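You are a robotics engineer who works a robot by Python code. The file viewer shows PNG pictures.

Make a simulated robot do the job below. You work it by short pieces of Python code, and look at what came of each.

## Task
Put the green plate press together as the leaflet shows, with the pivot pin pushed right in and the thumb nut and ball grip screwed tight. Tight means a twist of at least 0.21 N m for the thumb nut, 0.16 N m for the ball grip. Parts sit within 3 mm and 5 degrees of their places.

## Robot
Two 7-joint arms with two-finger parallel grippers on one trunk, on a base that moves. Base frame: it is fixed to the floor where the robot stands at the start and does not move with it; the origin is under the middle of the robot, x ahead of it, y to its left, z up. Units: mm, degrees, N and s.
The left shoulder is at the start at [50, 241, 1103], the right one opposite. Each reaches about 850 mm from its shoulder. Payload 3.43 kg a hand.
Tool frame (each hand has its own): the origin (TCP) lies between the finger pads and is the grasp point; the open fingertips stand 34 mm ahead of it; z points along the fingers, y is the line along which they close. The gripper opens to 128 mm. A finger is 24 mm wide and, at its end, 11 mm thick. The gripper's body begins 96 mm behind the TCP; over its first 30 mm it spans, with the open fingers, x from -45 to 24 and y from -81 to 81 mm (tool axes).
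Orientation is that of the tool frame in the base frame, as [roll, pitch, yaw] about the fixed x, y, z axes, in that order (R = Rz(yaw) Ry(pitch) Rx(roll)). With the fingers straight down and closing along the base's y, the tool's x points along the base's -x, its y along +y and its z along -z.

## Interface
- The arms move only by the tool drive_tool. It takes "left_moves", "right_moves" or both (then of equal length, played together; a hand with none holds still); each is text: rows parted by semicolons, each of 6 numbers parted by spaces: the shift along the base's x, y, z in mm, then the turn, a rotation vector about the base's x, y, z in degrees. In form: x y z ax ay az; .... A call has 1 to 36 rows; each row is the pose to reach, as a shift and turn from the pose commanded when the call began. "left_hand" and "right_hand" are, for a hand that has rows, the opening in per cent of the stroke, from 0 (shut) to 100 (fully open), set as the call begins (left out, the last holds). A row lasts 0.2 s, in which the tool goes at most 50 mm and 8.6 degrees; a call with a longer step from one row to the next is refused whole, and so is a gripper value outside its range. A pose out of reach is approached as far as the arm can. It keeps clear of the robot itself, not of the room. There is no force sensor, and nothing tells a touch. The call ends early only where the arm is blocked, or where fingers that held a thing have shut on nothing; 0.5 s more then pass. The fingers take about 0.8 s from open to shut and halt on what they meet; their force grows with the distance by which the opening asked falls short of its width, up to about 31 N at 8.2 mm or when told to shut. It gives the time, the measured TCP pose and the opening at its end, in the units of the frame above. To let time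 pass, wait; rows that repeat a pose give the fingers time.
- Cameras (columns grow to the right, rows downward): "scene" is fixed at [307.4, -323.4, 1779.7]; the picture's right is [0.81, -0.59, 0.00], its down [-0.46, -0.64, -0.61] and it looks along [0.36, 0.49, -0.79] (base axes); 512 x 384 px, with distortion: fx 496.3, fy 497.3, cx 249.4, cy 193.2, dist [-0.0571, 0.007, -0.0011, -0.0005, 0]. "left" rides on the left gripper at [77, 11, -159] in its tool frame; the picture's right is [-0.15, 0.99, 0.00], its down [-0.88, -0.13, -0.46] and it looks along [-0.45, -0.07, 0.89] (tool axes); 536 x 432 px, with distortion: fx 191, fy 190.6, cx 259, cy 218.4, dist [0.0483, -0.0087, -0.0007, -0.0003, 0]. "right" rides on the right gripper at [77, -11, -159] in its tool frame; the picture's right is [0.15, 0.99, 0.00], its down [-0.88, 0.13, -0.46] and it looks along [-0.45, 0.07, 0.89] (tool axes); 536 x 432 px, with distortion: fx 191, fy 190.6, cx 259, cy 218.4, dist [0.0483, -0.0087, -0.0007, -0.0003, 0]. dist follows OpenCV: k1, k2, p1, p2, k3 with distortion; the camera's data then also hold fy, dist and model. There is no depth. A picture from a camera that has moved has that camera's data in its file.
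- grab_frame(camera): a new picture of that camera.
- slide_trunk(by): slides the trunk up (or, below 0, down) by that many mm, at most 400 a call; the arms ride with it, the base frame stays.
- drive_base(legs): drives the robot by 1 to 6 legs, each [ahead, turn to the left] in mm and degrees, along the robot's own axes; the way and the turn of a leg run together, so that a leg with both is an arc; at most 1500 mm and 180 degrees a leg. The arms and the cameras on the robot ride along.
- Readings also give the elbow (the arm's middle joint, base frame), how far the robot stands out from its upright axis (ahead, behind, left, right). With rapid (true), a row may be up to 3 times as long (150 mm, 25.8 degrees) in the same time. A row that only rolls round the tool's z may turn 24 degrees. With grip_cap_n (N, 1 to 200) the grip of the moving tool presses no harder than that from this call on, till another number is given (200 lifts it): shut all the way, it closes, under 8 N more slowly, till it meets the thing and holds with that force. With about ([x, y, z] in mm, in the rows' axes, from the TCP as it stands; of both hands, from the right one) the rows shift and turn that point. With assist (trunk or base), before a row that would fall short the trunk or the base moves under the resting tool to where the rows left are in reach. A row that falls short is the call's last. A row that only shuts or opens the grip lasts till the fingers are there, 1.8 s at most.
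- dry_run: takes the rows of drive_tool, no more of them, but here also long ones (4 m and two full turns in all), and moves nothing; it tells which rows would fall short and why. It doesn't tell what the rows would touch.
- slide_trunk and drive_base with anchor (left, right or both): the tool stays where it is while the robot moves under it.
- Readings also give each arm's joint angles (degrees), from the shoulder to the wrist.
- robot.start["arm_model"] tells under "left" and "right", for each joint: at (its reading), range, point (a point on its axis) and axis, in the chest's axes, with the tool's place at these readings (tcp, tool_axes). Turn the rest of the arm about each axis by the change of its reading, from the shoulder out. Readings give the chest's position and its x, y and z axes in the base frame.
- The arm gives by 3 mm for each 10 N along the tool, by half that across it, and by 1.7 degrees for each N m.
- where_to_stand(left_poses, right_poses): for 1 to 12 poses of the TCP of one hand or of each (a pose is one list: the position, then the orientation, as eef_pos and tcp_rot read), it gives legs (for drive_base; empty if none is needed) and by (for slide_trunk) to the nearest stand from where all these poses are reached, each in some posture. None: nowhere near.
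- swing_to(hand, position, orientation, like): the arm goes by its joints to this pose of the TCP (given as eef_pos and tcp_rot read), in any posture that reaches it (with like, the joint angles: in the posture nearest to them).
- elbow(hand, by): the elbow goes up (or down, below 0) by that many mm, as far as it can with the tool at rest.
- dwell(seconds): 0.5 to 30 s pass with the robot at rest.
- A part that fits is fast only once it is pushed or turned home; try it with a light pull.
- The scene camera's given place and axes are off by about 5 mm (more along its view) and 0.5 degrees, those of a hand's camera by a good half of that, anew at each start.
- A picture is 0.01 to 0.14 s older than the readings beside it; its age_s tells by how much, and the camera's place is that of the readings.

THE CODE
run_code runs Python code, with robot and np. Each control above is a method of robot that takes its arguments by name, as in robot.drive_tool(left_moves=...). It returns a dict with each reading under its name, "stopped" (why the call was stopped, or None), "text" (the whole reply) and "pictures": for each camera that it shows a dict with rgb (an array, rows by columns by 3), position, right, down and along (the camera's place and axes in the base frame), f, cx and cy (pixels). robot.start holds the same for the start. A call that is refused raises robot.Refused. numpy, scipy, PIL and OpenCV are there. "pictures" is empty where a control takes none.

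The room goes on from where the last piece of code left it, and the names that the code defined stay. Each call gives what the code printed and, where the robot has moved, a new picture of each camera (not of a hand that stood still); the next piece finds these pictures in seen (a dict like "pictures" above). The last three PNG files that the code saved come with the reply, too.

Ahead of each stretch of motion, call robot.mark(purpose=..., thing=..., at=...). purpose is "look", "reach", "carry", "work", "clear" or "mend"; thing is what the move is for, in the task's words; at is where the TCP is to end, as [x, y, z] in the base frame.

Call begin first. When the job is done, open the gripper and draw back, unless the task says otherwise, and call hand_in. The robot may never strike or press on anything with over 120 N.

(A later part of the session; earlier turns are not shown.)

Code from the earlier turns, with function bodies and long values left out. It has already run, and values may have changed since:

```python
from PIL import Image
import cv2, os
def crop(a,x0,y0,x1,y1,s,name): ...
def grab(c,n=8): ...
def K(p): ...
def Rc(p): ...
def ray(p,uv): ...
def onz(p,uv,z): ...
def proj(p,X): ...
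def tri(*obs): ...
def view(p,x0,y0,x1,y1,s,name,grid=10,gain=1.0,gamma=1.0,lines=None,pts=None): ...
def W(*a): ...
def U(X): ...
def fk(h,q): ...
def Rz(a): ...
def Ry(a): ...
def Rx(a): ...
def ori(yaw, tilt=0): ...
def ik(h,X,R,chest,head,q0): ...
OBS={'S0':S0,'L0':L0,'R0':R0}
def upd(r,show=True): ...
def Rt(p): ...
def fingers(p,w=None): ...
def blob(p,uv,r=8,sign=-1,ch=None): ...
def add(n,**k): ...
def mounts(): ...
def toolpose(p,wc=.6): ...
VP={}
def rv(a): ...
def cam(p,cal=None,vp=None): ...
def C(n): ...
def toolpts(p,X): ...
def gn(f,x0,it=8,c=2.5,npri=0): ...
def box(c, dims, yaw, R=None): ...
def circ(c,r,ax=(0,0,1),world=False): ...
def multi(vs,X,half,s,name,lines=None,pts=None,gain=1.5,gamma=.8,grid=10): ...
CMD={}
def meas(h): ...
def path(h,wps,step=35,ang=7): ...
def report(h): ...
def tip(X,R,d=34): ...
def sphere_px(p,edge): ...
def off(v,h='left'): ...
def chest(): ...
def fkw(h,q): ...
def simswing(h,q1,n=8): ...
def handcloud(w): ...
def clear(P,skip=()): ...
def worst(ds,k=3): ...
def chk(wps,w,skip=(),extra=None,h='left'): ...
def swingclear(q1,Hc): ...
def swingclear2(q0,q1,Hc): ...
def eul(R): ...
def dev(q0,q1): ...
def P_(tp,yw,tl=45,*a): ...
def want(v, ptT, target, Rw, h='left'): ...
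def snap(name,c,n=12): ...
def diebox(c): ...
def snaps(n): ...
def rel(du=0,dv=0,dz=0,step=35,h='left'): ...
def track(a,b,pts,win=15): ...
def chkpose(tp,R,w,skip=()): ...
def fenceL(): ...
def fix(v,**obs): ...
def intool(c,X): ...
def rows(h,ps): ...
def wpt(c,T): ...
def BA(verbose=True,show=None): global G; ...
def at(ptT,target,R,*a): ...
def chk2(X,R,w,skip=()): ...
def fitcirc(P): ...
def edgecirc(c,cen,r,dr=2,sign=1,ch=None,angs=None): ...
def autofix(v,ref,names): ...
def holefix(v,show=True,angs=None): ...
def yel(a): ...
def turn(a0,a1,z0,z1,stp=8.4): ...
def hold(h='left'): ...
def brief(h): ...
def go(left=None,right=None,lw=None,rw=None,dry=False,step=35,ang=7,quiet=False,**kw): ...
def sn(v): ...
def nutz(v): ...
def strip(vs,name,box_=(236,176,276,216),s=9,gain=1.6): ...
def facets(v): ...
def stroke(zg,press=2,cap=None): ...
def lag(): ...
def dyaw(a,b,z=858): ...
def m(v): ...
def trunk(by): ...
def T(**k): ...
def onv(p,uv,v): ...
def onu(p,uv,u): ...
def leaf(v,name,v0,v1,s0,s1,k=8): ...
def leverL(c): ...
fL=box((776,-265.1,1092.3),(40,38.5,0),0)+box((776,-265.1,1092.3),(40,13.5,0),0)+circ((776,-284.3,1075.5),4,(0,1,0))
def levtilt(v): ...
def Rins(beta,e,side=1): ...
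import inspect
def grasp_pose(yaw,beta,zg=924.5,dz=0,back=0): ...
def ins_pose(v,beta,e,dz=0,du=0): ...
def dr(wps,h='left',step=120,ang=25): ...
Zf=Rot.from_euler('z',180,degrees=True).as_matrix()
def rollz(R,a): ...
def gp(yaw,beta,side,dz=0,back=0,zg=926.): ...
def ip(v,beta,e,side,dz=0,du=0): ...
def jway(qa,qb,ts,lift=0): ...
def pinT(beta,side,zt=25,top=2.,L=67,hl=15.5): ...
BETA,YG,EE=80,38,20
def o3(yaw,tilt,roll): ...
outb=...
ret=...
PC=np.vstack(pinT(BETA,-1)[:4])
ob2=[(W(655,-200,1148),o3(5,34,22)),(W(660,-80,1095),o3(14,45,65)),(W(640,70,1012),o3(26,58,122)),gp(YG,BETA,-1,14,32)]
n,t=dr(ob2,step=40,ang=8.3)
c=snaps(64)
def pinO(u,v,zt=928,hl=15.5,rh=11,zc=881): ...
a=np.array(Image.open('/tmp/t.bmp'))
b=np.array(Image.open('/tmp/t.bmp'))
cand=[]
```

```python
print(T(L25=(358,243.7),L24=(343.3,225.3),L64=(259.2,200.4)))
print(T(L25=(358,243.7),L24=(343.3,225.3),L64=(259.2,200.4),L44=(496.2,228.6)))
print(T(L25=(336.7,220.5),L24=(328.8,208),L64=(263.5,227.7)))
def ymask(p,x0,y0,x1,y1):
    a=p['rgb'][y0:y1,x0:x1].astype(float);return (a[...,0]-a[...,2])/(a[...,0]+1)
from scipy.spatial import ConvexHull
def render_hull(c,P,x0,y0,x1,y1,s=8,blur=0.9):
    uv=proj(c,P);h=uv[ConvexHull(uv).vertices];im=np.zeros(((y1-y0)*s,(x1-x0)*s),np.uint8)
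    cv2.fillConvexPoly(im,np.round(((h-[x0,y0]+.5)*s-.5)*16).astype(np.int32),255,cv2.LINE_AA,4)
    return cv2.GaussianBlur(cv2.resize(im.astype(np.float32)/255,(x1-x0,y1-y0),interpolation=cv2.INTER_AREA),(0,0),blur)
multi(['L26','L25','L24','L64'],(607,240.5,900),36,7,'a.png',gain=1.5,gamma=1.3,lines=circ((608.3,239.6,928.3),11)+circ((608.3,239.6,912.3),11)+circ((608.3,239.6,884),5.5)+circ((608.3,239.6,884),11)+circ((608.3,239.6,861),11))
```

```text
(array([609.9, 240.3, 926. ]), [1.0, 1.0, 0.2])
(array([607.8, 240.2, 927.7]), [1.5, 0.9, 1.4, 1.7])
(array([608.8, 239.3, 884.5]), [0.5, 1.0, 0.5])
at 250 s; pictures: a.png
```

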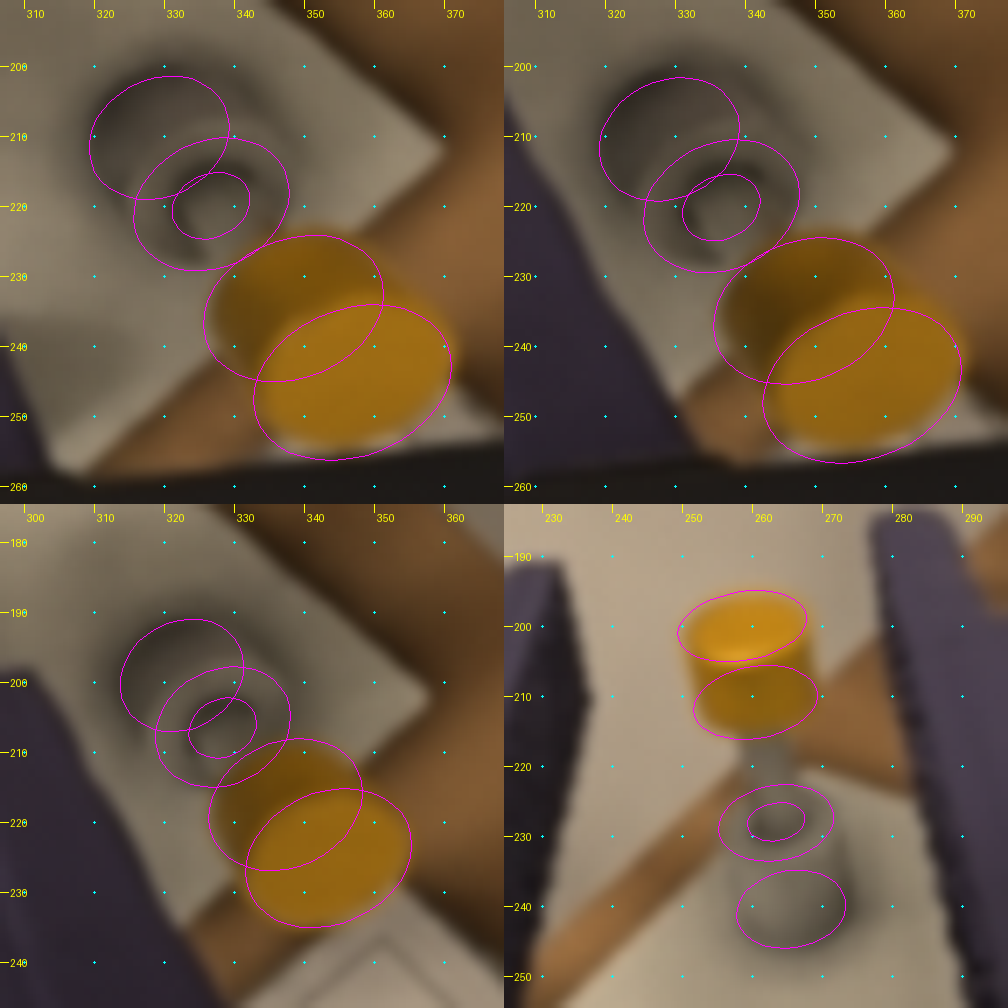

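```python
Rg=ori(YG,BETA)@Zf
X,R=want('L64',(0,0,25),(608.8,239.8,925.6),Rg)
go(left=[(X,R,14)])
c=snaps(65)
print(intool(c,W(608.8,239.8,927.3)))
view(c,225,180,295,255,8,'/tmp/t.bmp',gain=1.4,gamma=.9,lines=pinO(608.8,239.8,927.3,16,11,884.5)+fingers(c,43.7));a=np.array(Image.open('/tmp/t.bmp'))
view(c,225,180,295,255,8,'/tmp/t.bmp',gain=1.6,gamma=1.3);b=np.array(Image.open('/tmp/t.bmp'))
Image.fromarray(np.hstack([a,b])).save('a.png')
```

```text
left at [588.3 226.  928.8] err [ 1.1  1.4 -0.5] rot err [-0.02 -0.13  0.06] w 43.7 q [69.4, 77.2, -126.3, 125.0, -26.4, -95.9, -47.8] elbow [ 310.  287. 1171.] chest [241.0, -180.9, 1212.4] t 251.4
L65 true-cmd [1.78 0.91 0.2 ] [ 0.01 -0.05  0.16]
[ 2.04  0.94 24.43]
at 251 s; pictures: scene, left, a.png
```

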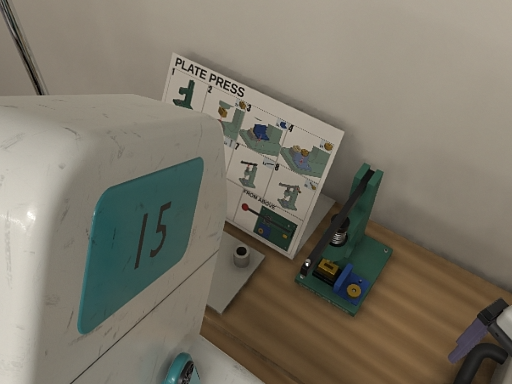

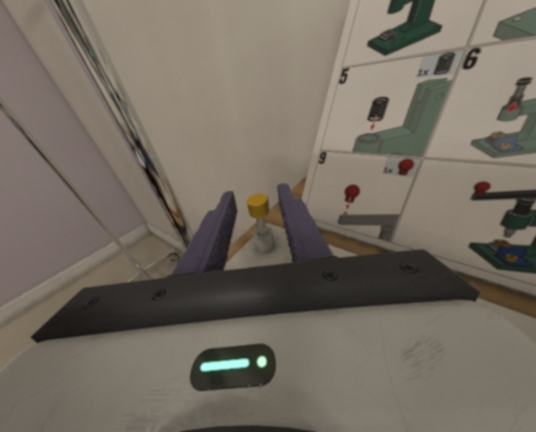

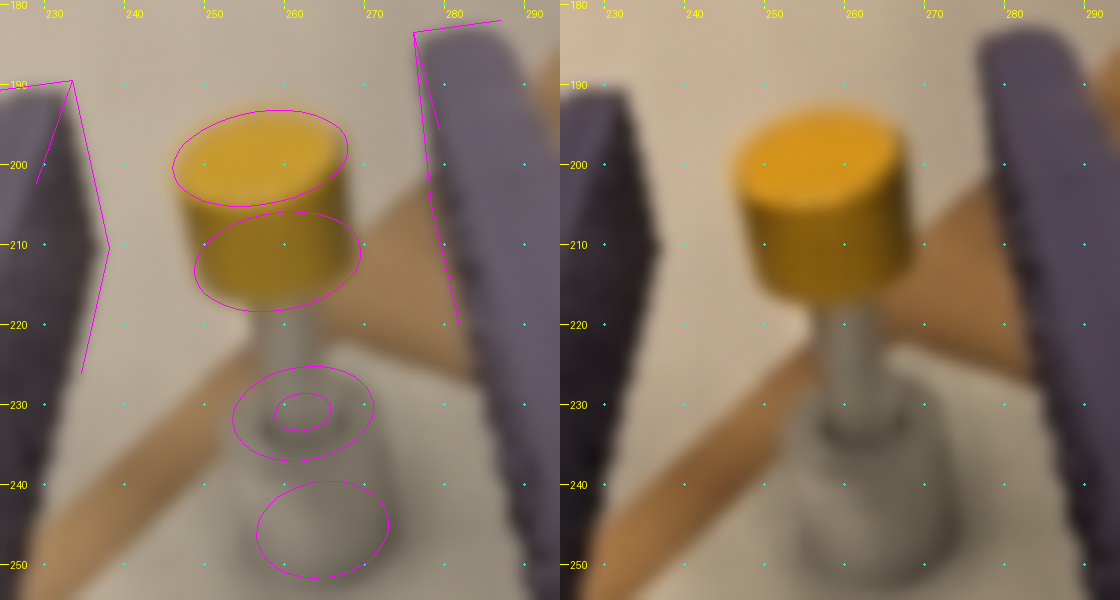

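```python
go(left=[(CMD['left'][0]+Rg[:,1]*0.5,CMD['left'][1])],lw=0)
c=snaps(66)
ims=[]
for k in('L65','L66'):
    view(C(k),225,180,295,255,8,'/tmp/t.bmp',gain=1.6,gamma=1.3);ims.append(np.array(Image.open('/tmp/t.bmp')))
Image.fromarray(np.hstack(ims)).save('a.png')
```

```text
left at [589.5 224.2 928.9] err [ 1.9  0.  -0.4] rot err [ 0.02 -0.1   0.26] w 20.5 q [69.4, 77.0, -126.3, 125.0, -26.2, -96.0, -47.9] elbow [ 310.  283. 1169.] chest [241.1, -180.9, 1212.4] t 252.3
L66 true-cmd [2.29 0.28 0.72] [-0.05 -0.08  0.28]
at 252 s; pictures: scene, left, a.png
```

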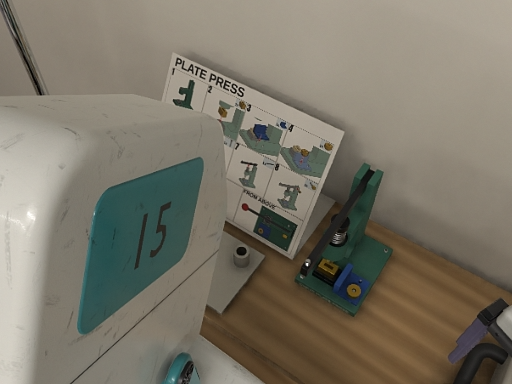

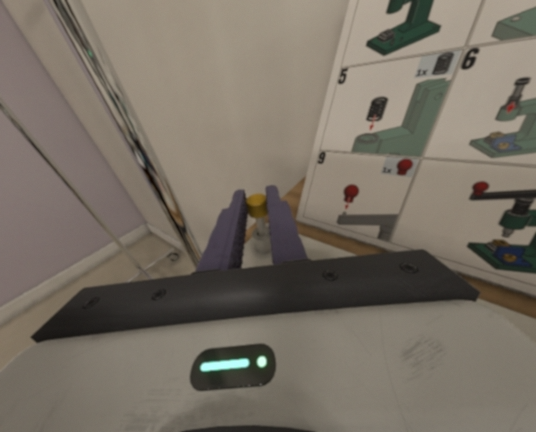

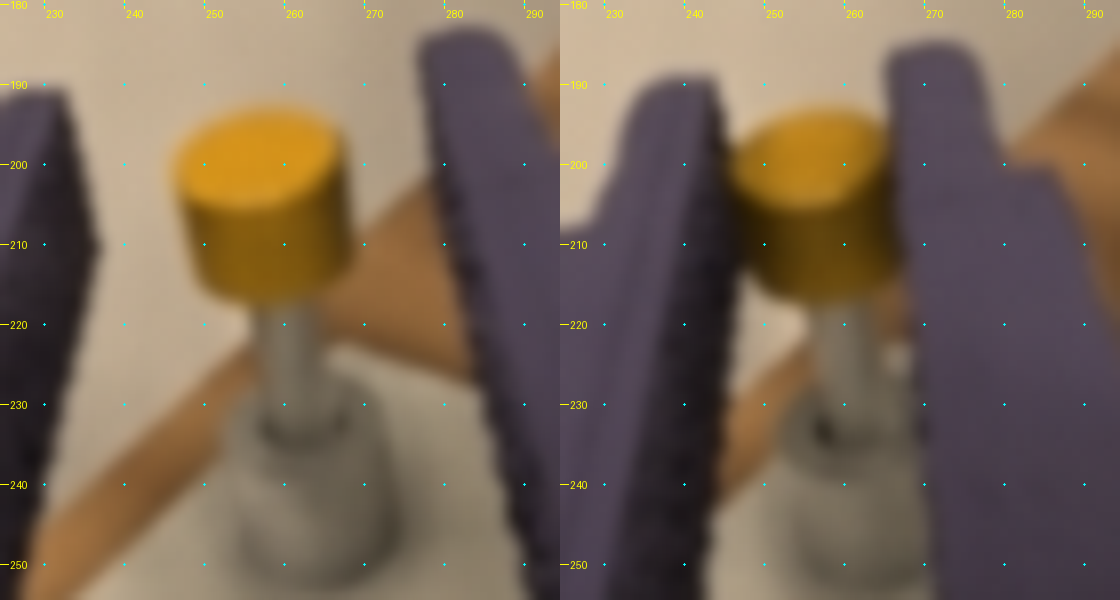

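```python
robot.mark(purpose='carry',thing='pivot pin',at=list(ip(-358,BETA,EE,-1)[0]))
go(left=[rel(0,0,38,13)])
c=snaps(67)
ims=[]
for k in('L66','L67'):
    view(C(k),225,180,295,265,8,'/tmp/t.bmp',gain=1.6,gamma=1.3);ims.append(np.array(Image.open('/tmp/t.bmp')))
Image.fromarray(np.hstack(ims)).save('a.png')
print(dr(ret[1:],step=40,ang=8.3))
print(dr(ret[1:]+[ip(-370,BETA,EE,-1),ip(-298,BETA,EE,-1)],step=40,ang=8.3))
```

```text
left at [589.3 225.  968. ] err [1.8 0.8 0.7] rot err [ 0.   -0.11  0.26] w 20.5 q [73.0, 83.1, -123.4, 131.3, -25.2, -93.9, -54.5] elbow [ 283.  291. 1185.] chest [241.2, -180.8, 1212.3] t 253.4
L67 true-cmd [2.5  0.84 1.7 ] [-0.1  -0.05  0.28]
(18, 'every row is in reach')
(22, 'every row is in reach')
at 253 s; pictures: scene, left, a.png
```

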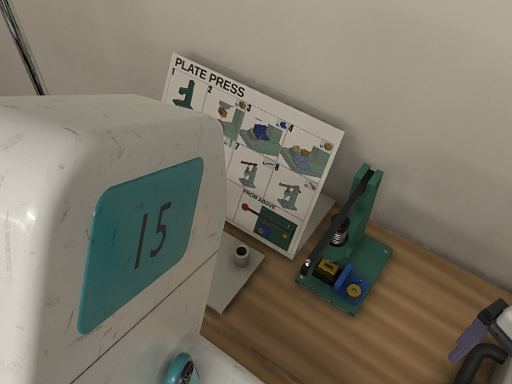

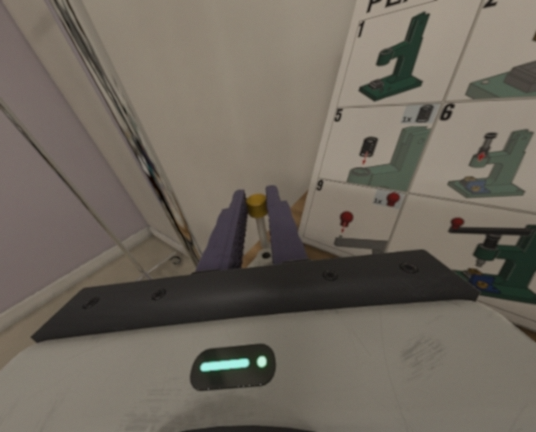

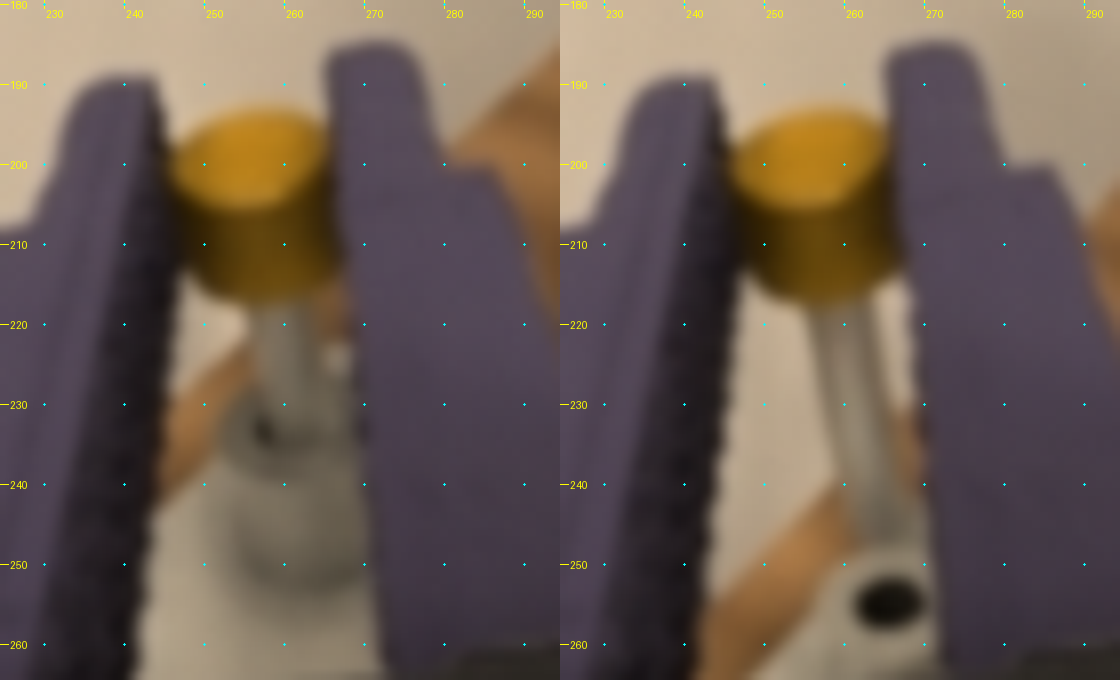

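```python
chk(ret[1:],22,skip=('pin',),extra=PC)
go(left=ret[1:],step=40,ang=8.3)
c=snaps(68)
multi(['L68','S68','R68'],(765,-320,1110),55,4,'a.png',grid=20,gain=1.3,gamma=.9)
print(dr([ip(-366,BETA,EE,-1),ip(-298,BETA,EE,-1)],step=10,ang=8.3))
```

```text
clearance [('col', 27.4), ('lev2', 35.1), ('lstud', 37.8), ('bench', 41.3)]
left at [ 734.8 -360.2 1145.2] err [1.9 0.2 1. ] rot err [ 0.33 -0.17 -0.02] w 20.5 q [112.3, -14.2, -109.9, 82.3, 48.3, -92.4, -161.1] elbow [ 495. -116. 1319.] chest [240.8, -181.4, 1213.7] t 257.4
L68 true-cmd [2.94 1.17 1.04] [ 0.27 -0.19 -0.01]
(14, 'every row is in reach')
at 257 s; pictures: scene, left, a.png
```

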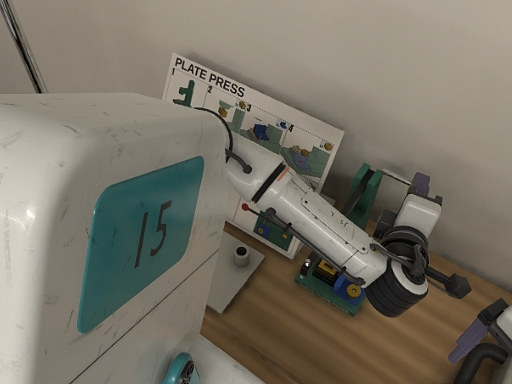

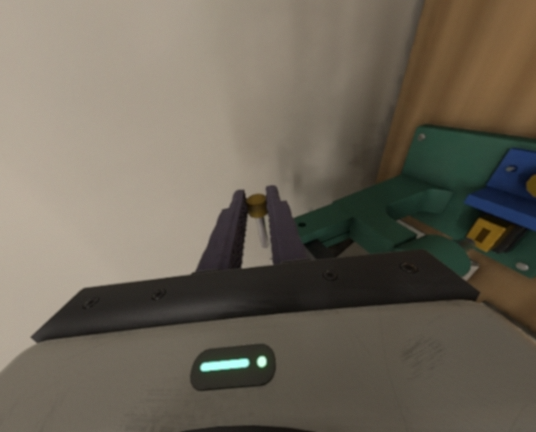

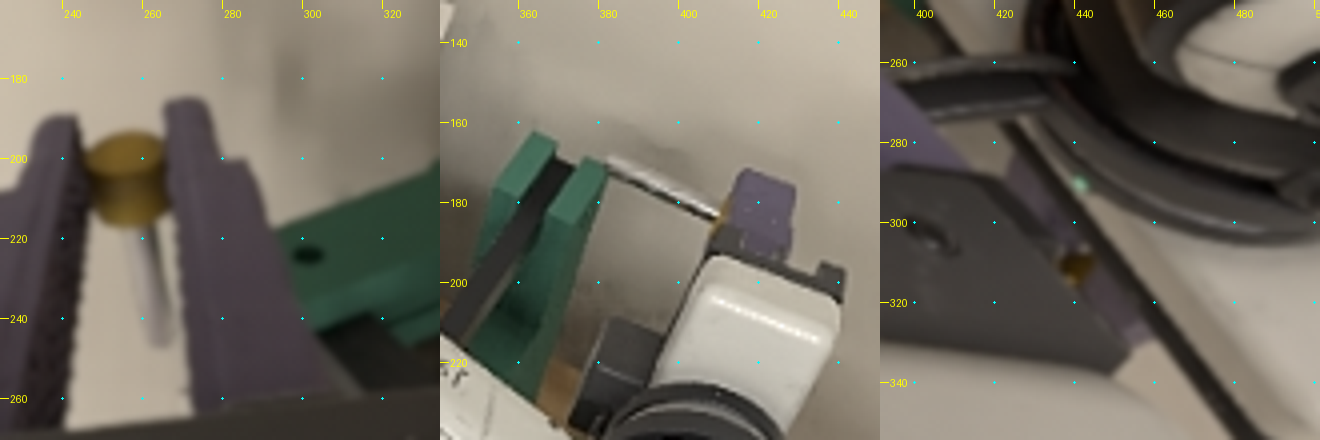

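```python
pl=[toolpts(c,x) for x in pinT(80,-1,zt=24.8,top=2,L=66,hl=16)]
hl_=circ((776,-284.5,1075.8),5.3,(0,1,0))
view(c,240,185,330,265,7,'/tmp/t.bmp',gain=1.6,gamma=.9,lines=pl+hl_+fL);a=np.array(Image.open('/tmp/t.bmp'))
view(c,240,185,330,265,7,'/tmp/t.bmp',gain=1.4,gamma=.9);b=np.array(Image.open('/tmp/t.bmp'))
Image.fromarray(np.hstack([a,b])).save('a.png')
s=C('S68')
view(s,350,150,430,210,8,'/tmp/t.bmp',gain=1.1,gamma=1,lines=pl+fL);a=np.array(Image.open('/tmp/t.bmp'))
view(s,350,150,430,210,8,'/tmp/t.bmp',gain=1.1,gamma=1);b=np.array(Image.open('/tmp/t.bmp'))
Image.fromarray(np.hstack([a,b])).save('b.png')
view(c,245,210,280,255,20,'c.png',gain=1.4,gamma=2.5,grid=5)
```

```text
at 257 s; pictures: a.png, b.png, c.png
```

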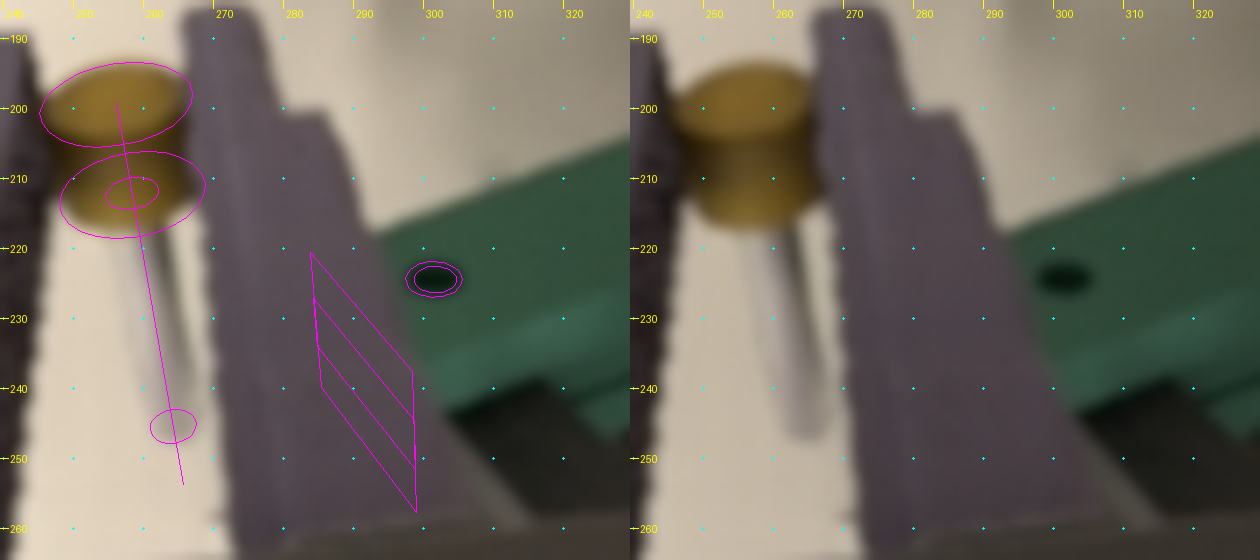

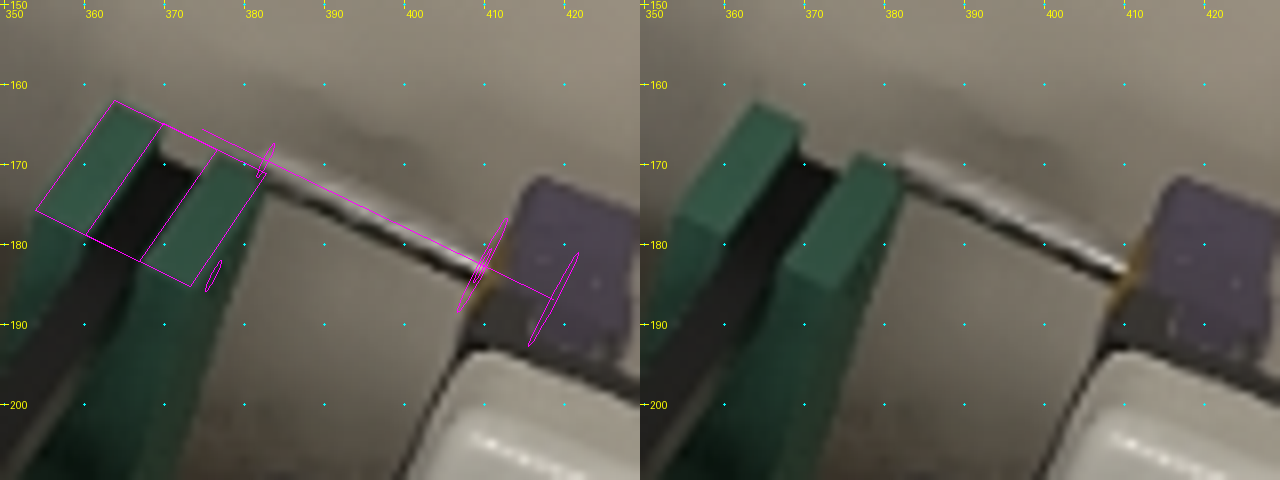

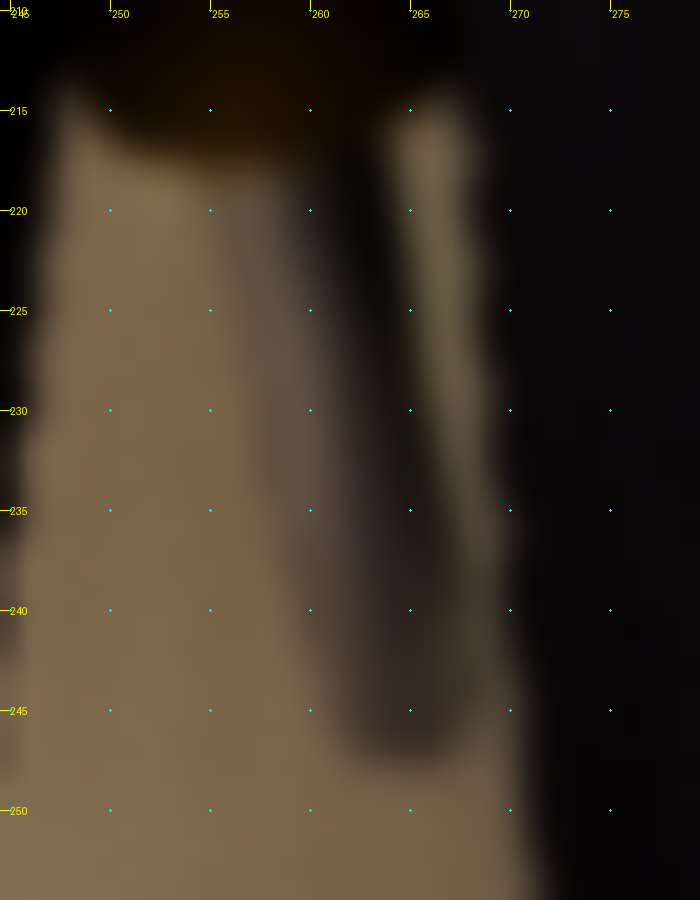

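```python
hb=blob(c,(301.6,224.2),7,-1,lambda a:a[...,1].astype(float));print(hb,proj(c,W(776,-284.5,1075.8)),U(onv(c,hb,-284.5)) if False else '')
HOLE=np.array([776,-284.5,1075.8])
b=np.radians(BETA);dT=np.array([-np.sin(b),0,np.cos(b)]);tipT=np.array([0,0.2,24.8])+dT*64
RI=Rins(BETA,EE,-1)
X,R=want('L68',tipT,HOLE+[0,-12,0],RI)
chk([(X,R)],22,skip=('pin',),extra=PC)
go(left=[(X,R,20)])
c=snaps(69)
print('tip',wpt(c,tipT),'dir',U(c['Rt']@dT))
def showins(n,name='a.png'):
    c=C('L%d'%n);s=C('S%d'%n)
    pl=[toolpts(c,x) for x in pinT(80,-1,zt=24.8,top=2,L=66,hl=16)]
    view(c,235,185,285,270,7,'/tmp/t.bmp',gain=1.8,gamma=.8,lines=pl+hl_);a=np.array(Image.open('/tmp/t.bmp'))
    view(c,235,185,285,270,7,'/tmp/t.bmp',gain=1.8,gamma=.8);b=np.array(Image.open('/tmp/t.bmp'))
    view(s,345,150,430,235,7,'/tmp/t.bmp',gain=1.4,gamma=.9);d=np.array(Image.open('/tmp/t.bmp'))
    Image.fromarray(np.hstack([a,b,d])).save(name)
showins(69)
```

```text
(np.float64(301.57), np.float64(224.36)) [[301.47 224.37]] 
clearance [('col', 9.6), ('lev2', 23.6), ('neck', 66.0), ('wall', 71.8)]
left at [ 751.8 -364.3 1083.9] err [1.6 1.7 0.6] rot err [ 0.12  0.06 -0.  ] w 20.5 q [105.0, -17.1, -115.4, 76.8, 44.0, -88.9, -157.8] elbow [ 505. -128. 1281.] chest [240.8, -181.4, 1213.7] t 258.7
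L69 true-cmd [2.15 0.59 1.32] [ 0.1  -0.02 -0.02]
tip [ 775.19 -297.11 1075.82] dir [ 0.  1. -0.]
at 259 s; pictures: scene, left, a.png
```

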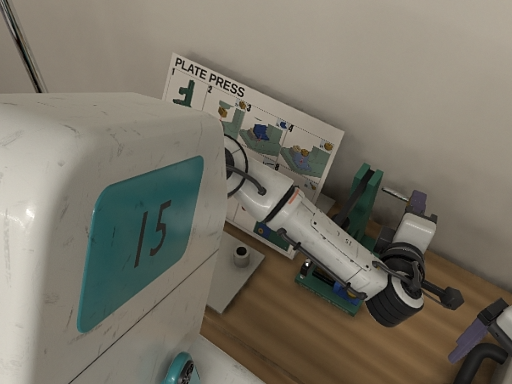

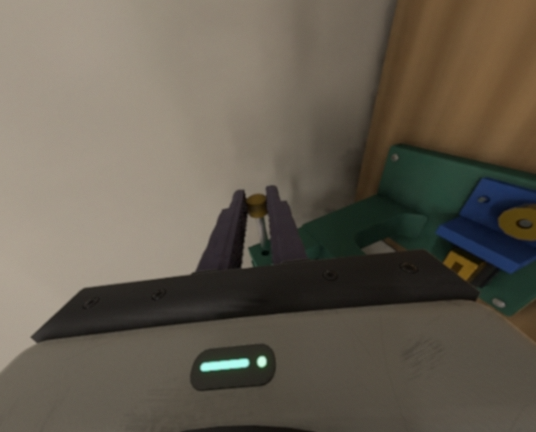

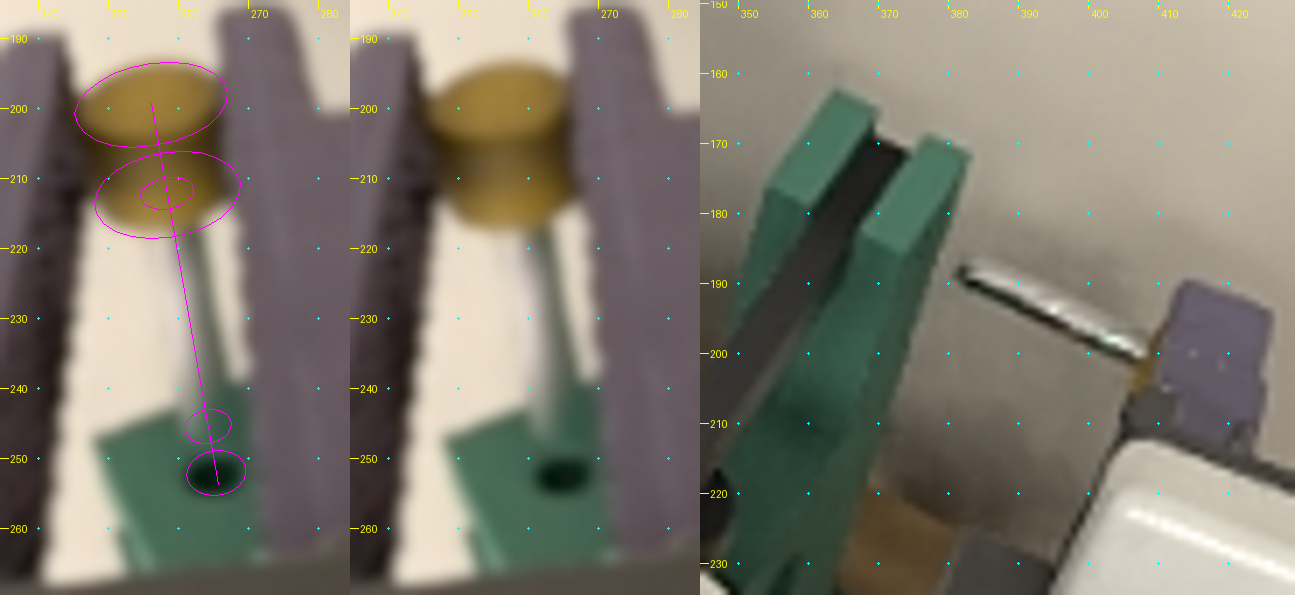

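```python
hb=blob(c,(264.8,252.4),6,-1,lambda a:a[...,1].astype(float));print(hb,proj(c,W(HOLE)),onv(c,hb,-284.5))
print(T(L69=hb,L68=(301.57,224.36),R64=(451.1,285.5)))
s=C('S69');pl=[toolpts(c,x) for x in pinT(80,-1,zt=24.8,top=2,L=66,hl=16)]
view(s,360,165,415,210,14,'a.png',gain=1.4,gamma=.9,lines=pl+fL)
view(c,250,232,280,262,24,'b.png',gain=1.8,gamma=1,grid=5)
```

```text
(np.float64(265.05), np.float64(252.48)) [[265.39 252.  ]] [ 775.49 -284.5  1076.49]
(array([ 774.4, -286. , 1076.8]), [0.1, 0.2, 0.2])
at 259 s; pictures: a.png, b.png
```

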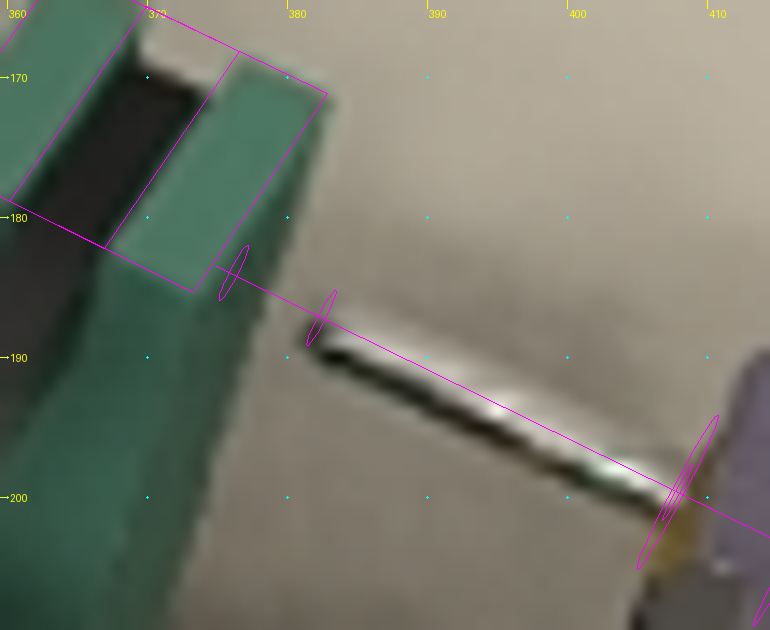

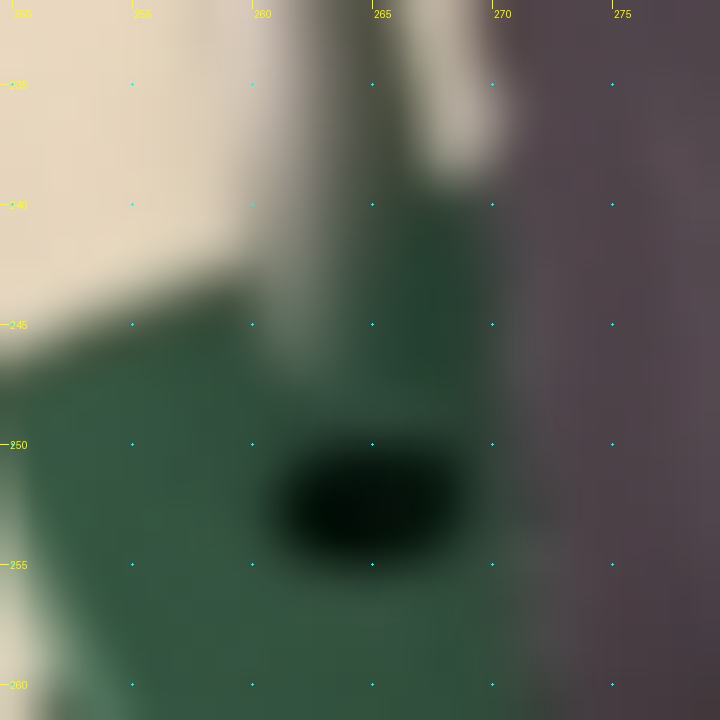

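```python
robot.mark(purpose='work',thing='pivot pin',at=list(CMD['left'][0]+W(0.3,63,0.5)))
go(left=[rel(0.3,8,0.5,8),rel(0.3,21,0.5,3.5)])
c=snaps(70);print('tip',wpt(c,tipT),'dir',U(c['Rt']@dT));showins(70)
```

```text
left at [ 751.7 -344.  1084.2] err [1.2 0.9 0.4] rot err [ 0.12  0.06 -0.1 ] w 20.5 q [106.0, -13.3, -115.8, 82.2, 43.4, -89.5, -156.2] elbow [ 512. -112. 1287.] chest [240.9, -181.3, 1213.7] t 260.1
L70 true-cmd [1.96 1.19 0.7 ] [ 0.17 -0.02 -0.12]
tip [ 775.43 -275.54 1075.77] dir [ 0.  1. -0.]
at 260 s; pictures: scene, left, a.png
```

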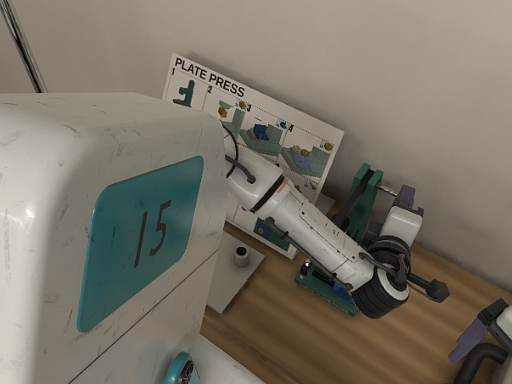

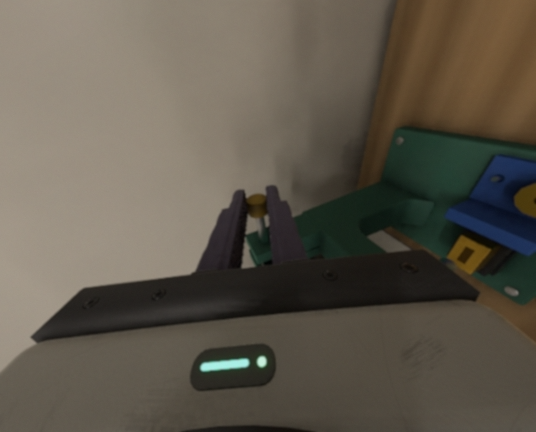

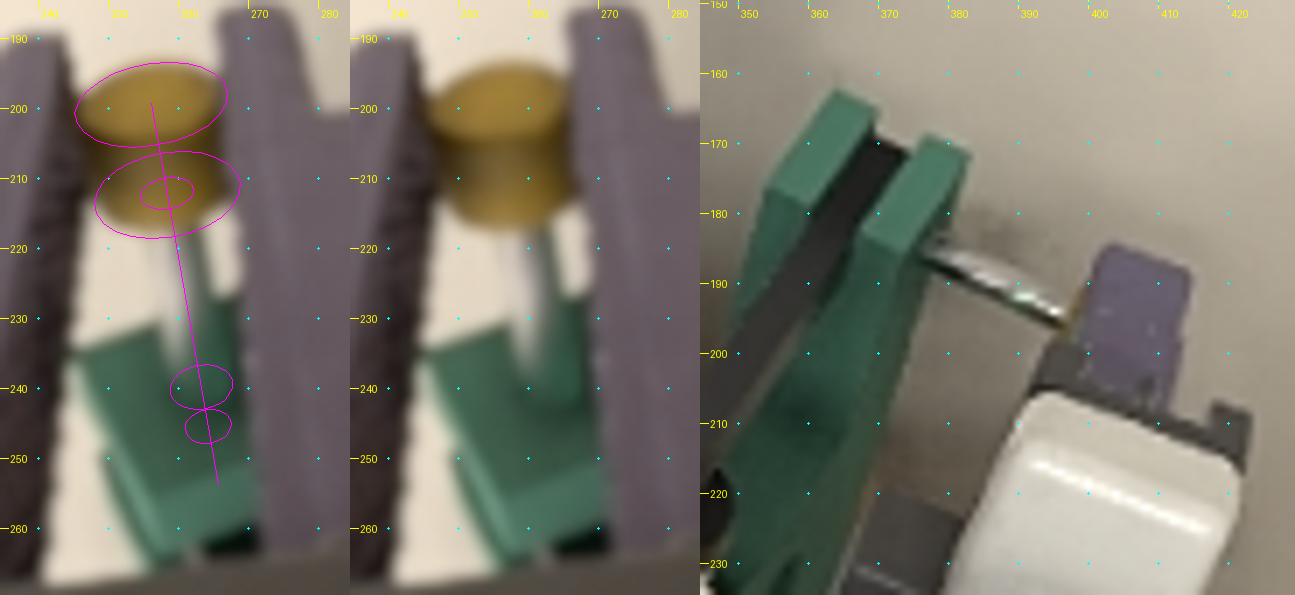

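```python
go(left=[rel(0.1,11,0,2.8)])
c=snaps(71);print('tip',wpt(c,tipT),'dir',U(c['Rt']@dT));showins(71)
```

```text
left at [ 751.7 -333.7 1083.8] err [1.1 0.3 0. ] rot err [ 0.35 -0.1  -0.21] w 20.5 q [106.5, -11.5, -116.1, 84.6, 43.0, -89.6, -155.6] elbow [ 510. -103. 1289.] chest [241.0, -181.4, 1213.7] t 261.3
L71 true-cmd [ 2.32 -0.37  0.82] [ 0.3  -0.1  -0.18]
tip [ 775.97 -266.1  1076.09] dir [0. 1. 0.]
at 261 s; pictures: scene, left, a.png
```

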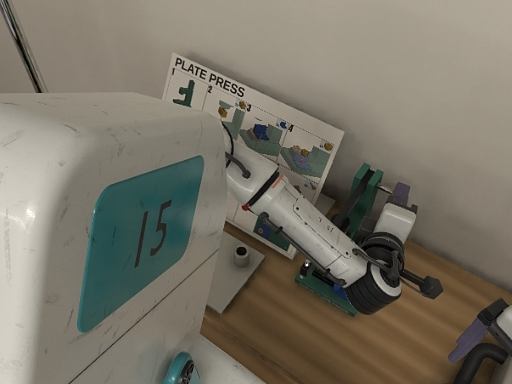

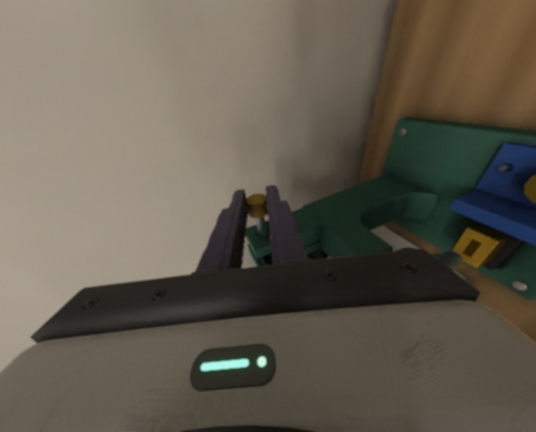

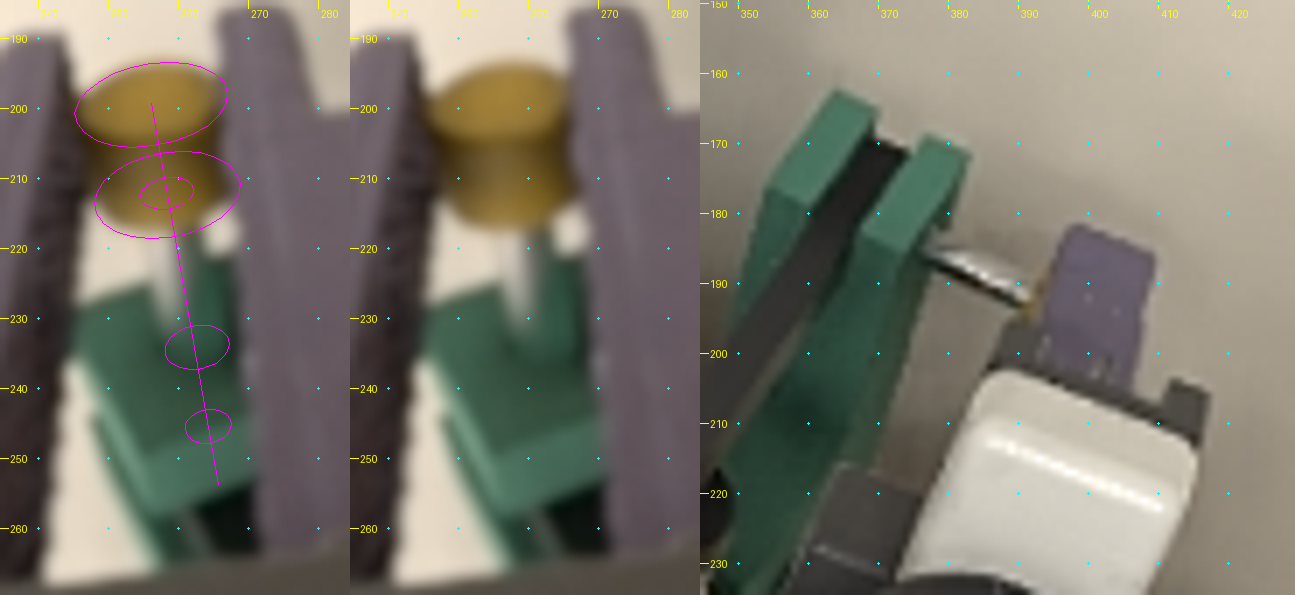

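```python
go(left=[rel(0,15,0,3)])
c=snaps(72);print('tip',wpt(c,tipT),'dir',U(c['Rt']@dT));showins(72)
```

```text
left at [ 752.7 -318.5 1084.2] err [2.1 0.5 0.4] rot err [ 0.35 -0.1  -0.11] w 20.5 q [107.1, -8.9, -116.5, 88.0, 42.5, -89.8, -154.6] elbow [ 515.  -86. 1292.] chest [240.9, -181.5, 1213.7] t 262.7
L72 true-cmd [2.08 0.9  1.28] [ 0.24 -0.1  -0.08]
tip [ 775.62 -249.81 1076.46] dir [ 0.  1. -0.]
at 263 s; pictures: scene, left, a.png
```

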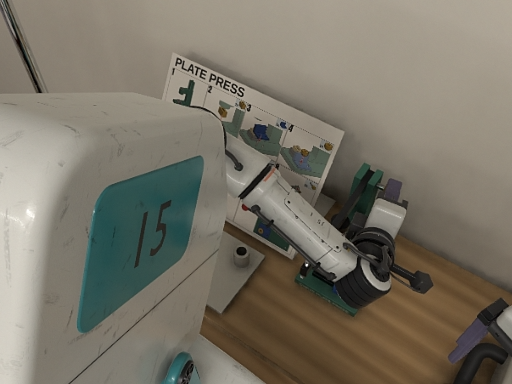

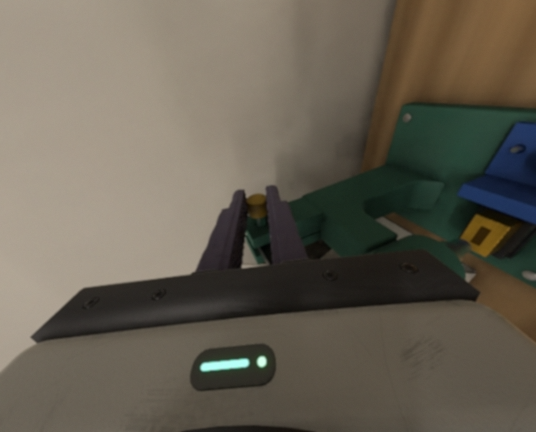

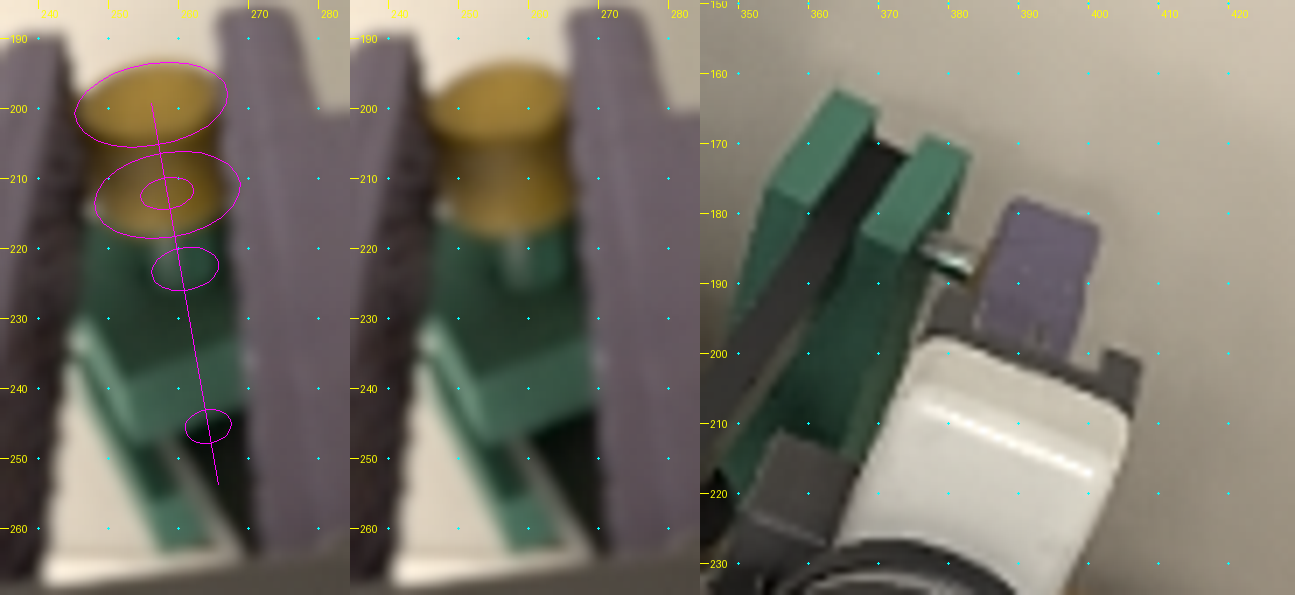

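```python
print(chk2(*rel(0,19,0)[:2],21,skip=('pin',)))
go(left=[rel(0,9,0,3),rel(0,16,0,1.8)])
c=snaps(73);print('tip',wpt(c,tipT),'dir',U(c['Rt']@dT));showins(73)
```

```text
[('col', -2.1), ('lev2', 11.4), ('spring', 21.3), ('lstud', 38.7)]
left at [ 752.6 -303.1 1082.6] err [ 2.  -0.1 -1.2] rot err [ 0.23 -0.02 -0.31] w 20.5 q [107.8, -6.4, -117.0, 91.2, 41.9, -89.9, -153.7] elbow [ 517.  -77. 1298.] chest [241.0, -181.5, 1213.7] t 264.3
L73 true-cmd [ 2.11 -1.39  0.11] [ 0.2  -0.06 -0.3 ]
tip [ 775.89 -236.19 1075.24] dir [ 0.01  1.   -0.  ]
at 264 s; pictures: scene, left, a.png
```

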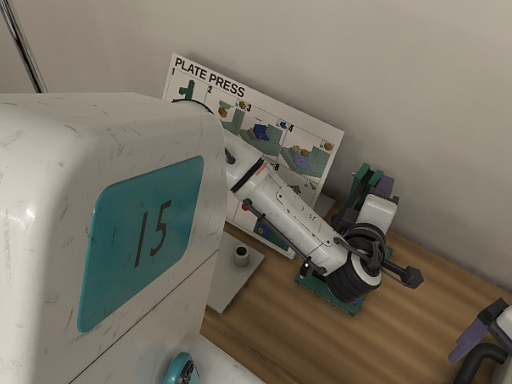

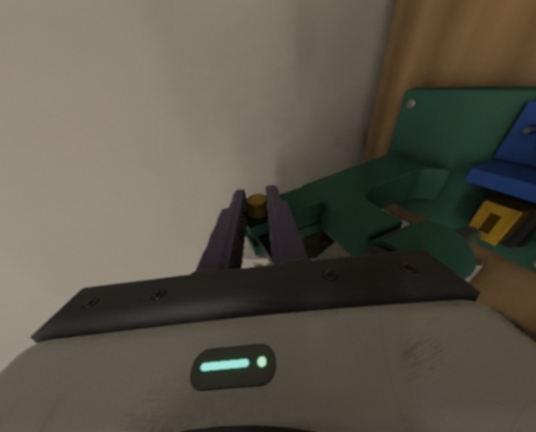

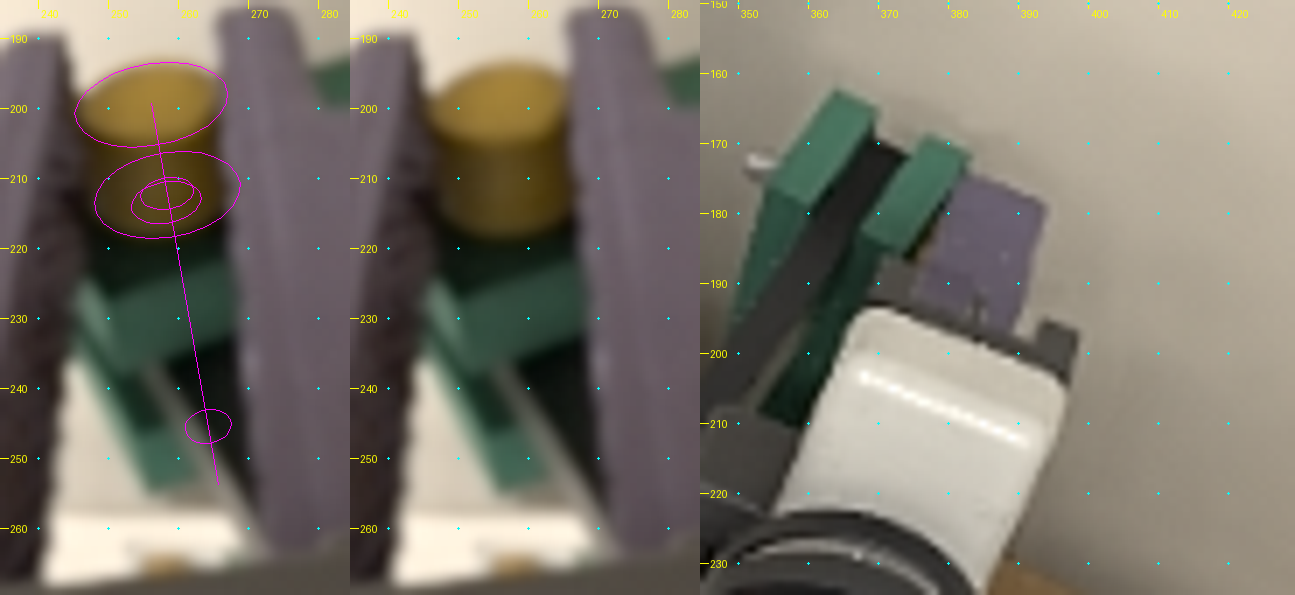

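```python
def shift(a,b,x0,y0,x1,y1,init=(0,0)):
    A=OBS[a]['rgb'].mean(2).astype(np.float32)[y0:y1,x0:x1];Bm=OBS[b]['rgb'].mean(2).astype(np.float32)
    M=np.float32([[1,0,x0+init[0]],[0,1,y0+init[1]]])
    try: cc,M=cv2.findTransformECC(A,Bm,M,cv2.MOTION_TRANSLATION,(3,200,1e-6),None,1)
    except Exception as e: return None
    return (M[:,2]-[x0,y0]).round(2),round(cc,3)
def prog(a,b):
    print('scene: pin tip',shift('S%d'%a,'S%d'%b,346,168,354,177),'finger',shift('S%d'%a,'S%d'%b,385,172,400,192),'| hand cam: fork',shift('L%d'%a,'L%d'%b,248,228,266,257),'head',shift('L%d'%a,'L%d'%b,247,190,264,208),'screw',shift('L%d'%a,'L%d'%b,400,85,425,112))
go(left=[rel(0,3,0,1)])
c=snaps(74);print('tip',wpt(c,tipT),'dir',U(c['Rt']@dT));showins(74);prog(73,74)
print('px per mm of v: scene',proj(s,W(776,-234,1076))-proj(s,W(776,-235,1076)),'hand',proj(c,W(756,-266,1090))-proj(c,W(756,-265,1090)))
```

```text
left at [ 752.3 -302.8 1082.8] err [ 1.8 -2.9 -1. ] rot err [ 0.2   0.18 -0.6 ] w 20.5 q [108.0, -5.9, -116.9, 91.9, 41.8, -89.5, -153.7] elbow [ 517.  -72. 1299.] chest [241.0, -182.1, 1213.5] t 265.0
L74 true-cmd [ 2.26 -3.28  0.66] [ 0.16  0.1  -0.68]
tip [ 776.47 -235.25 1075.67] dir [ 0.01  1.   -0.  ]
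scene: pin tip (array([ 0.17, -0.03]), 0.948) finger (array([-0.03,  0.03]), 0.998) | hand cam: fork (array([ 0.01, -0.07]), 0.999) head (array([-0.01,  0.01]), 1.0) screw (array([-1.16,  0.27]), 0.967)
px per mm of v: scene [[-0.48 -0.24]] hand [[-0.15 -0.71]]
at 265 s; pictures: scene, a.png
```

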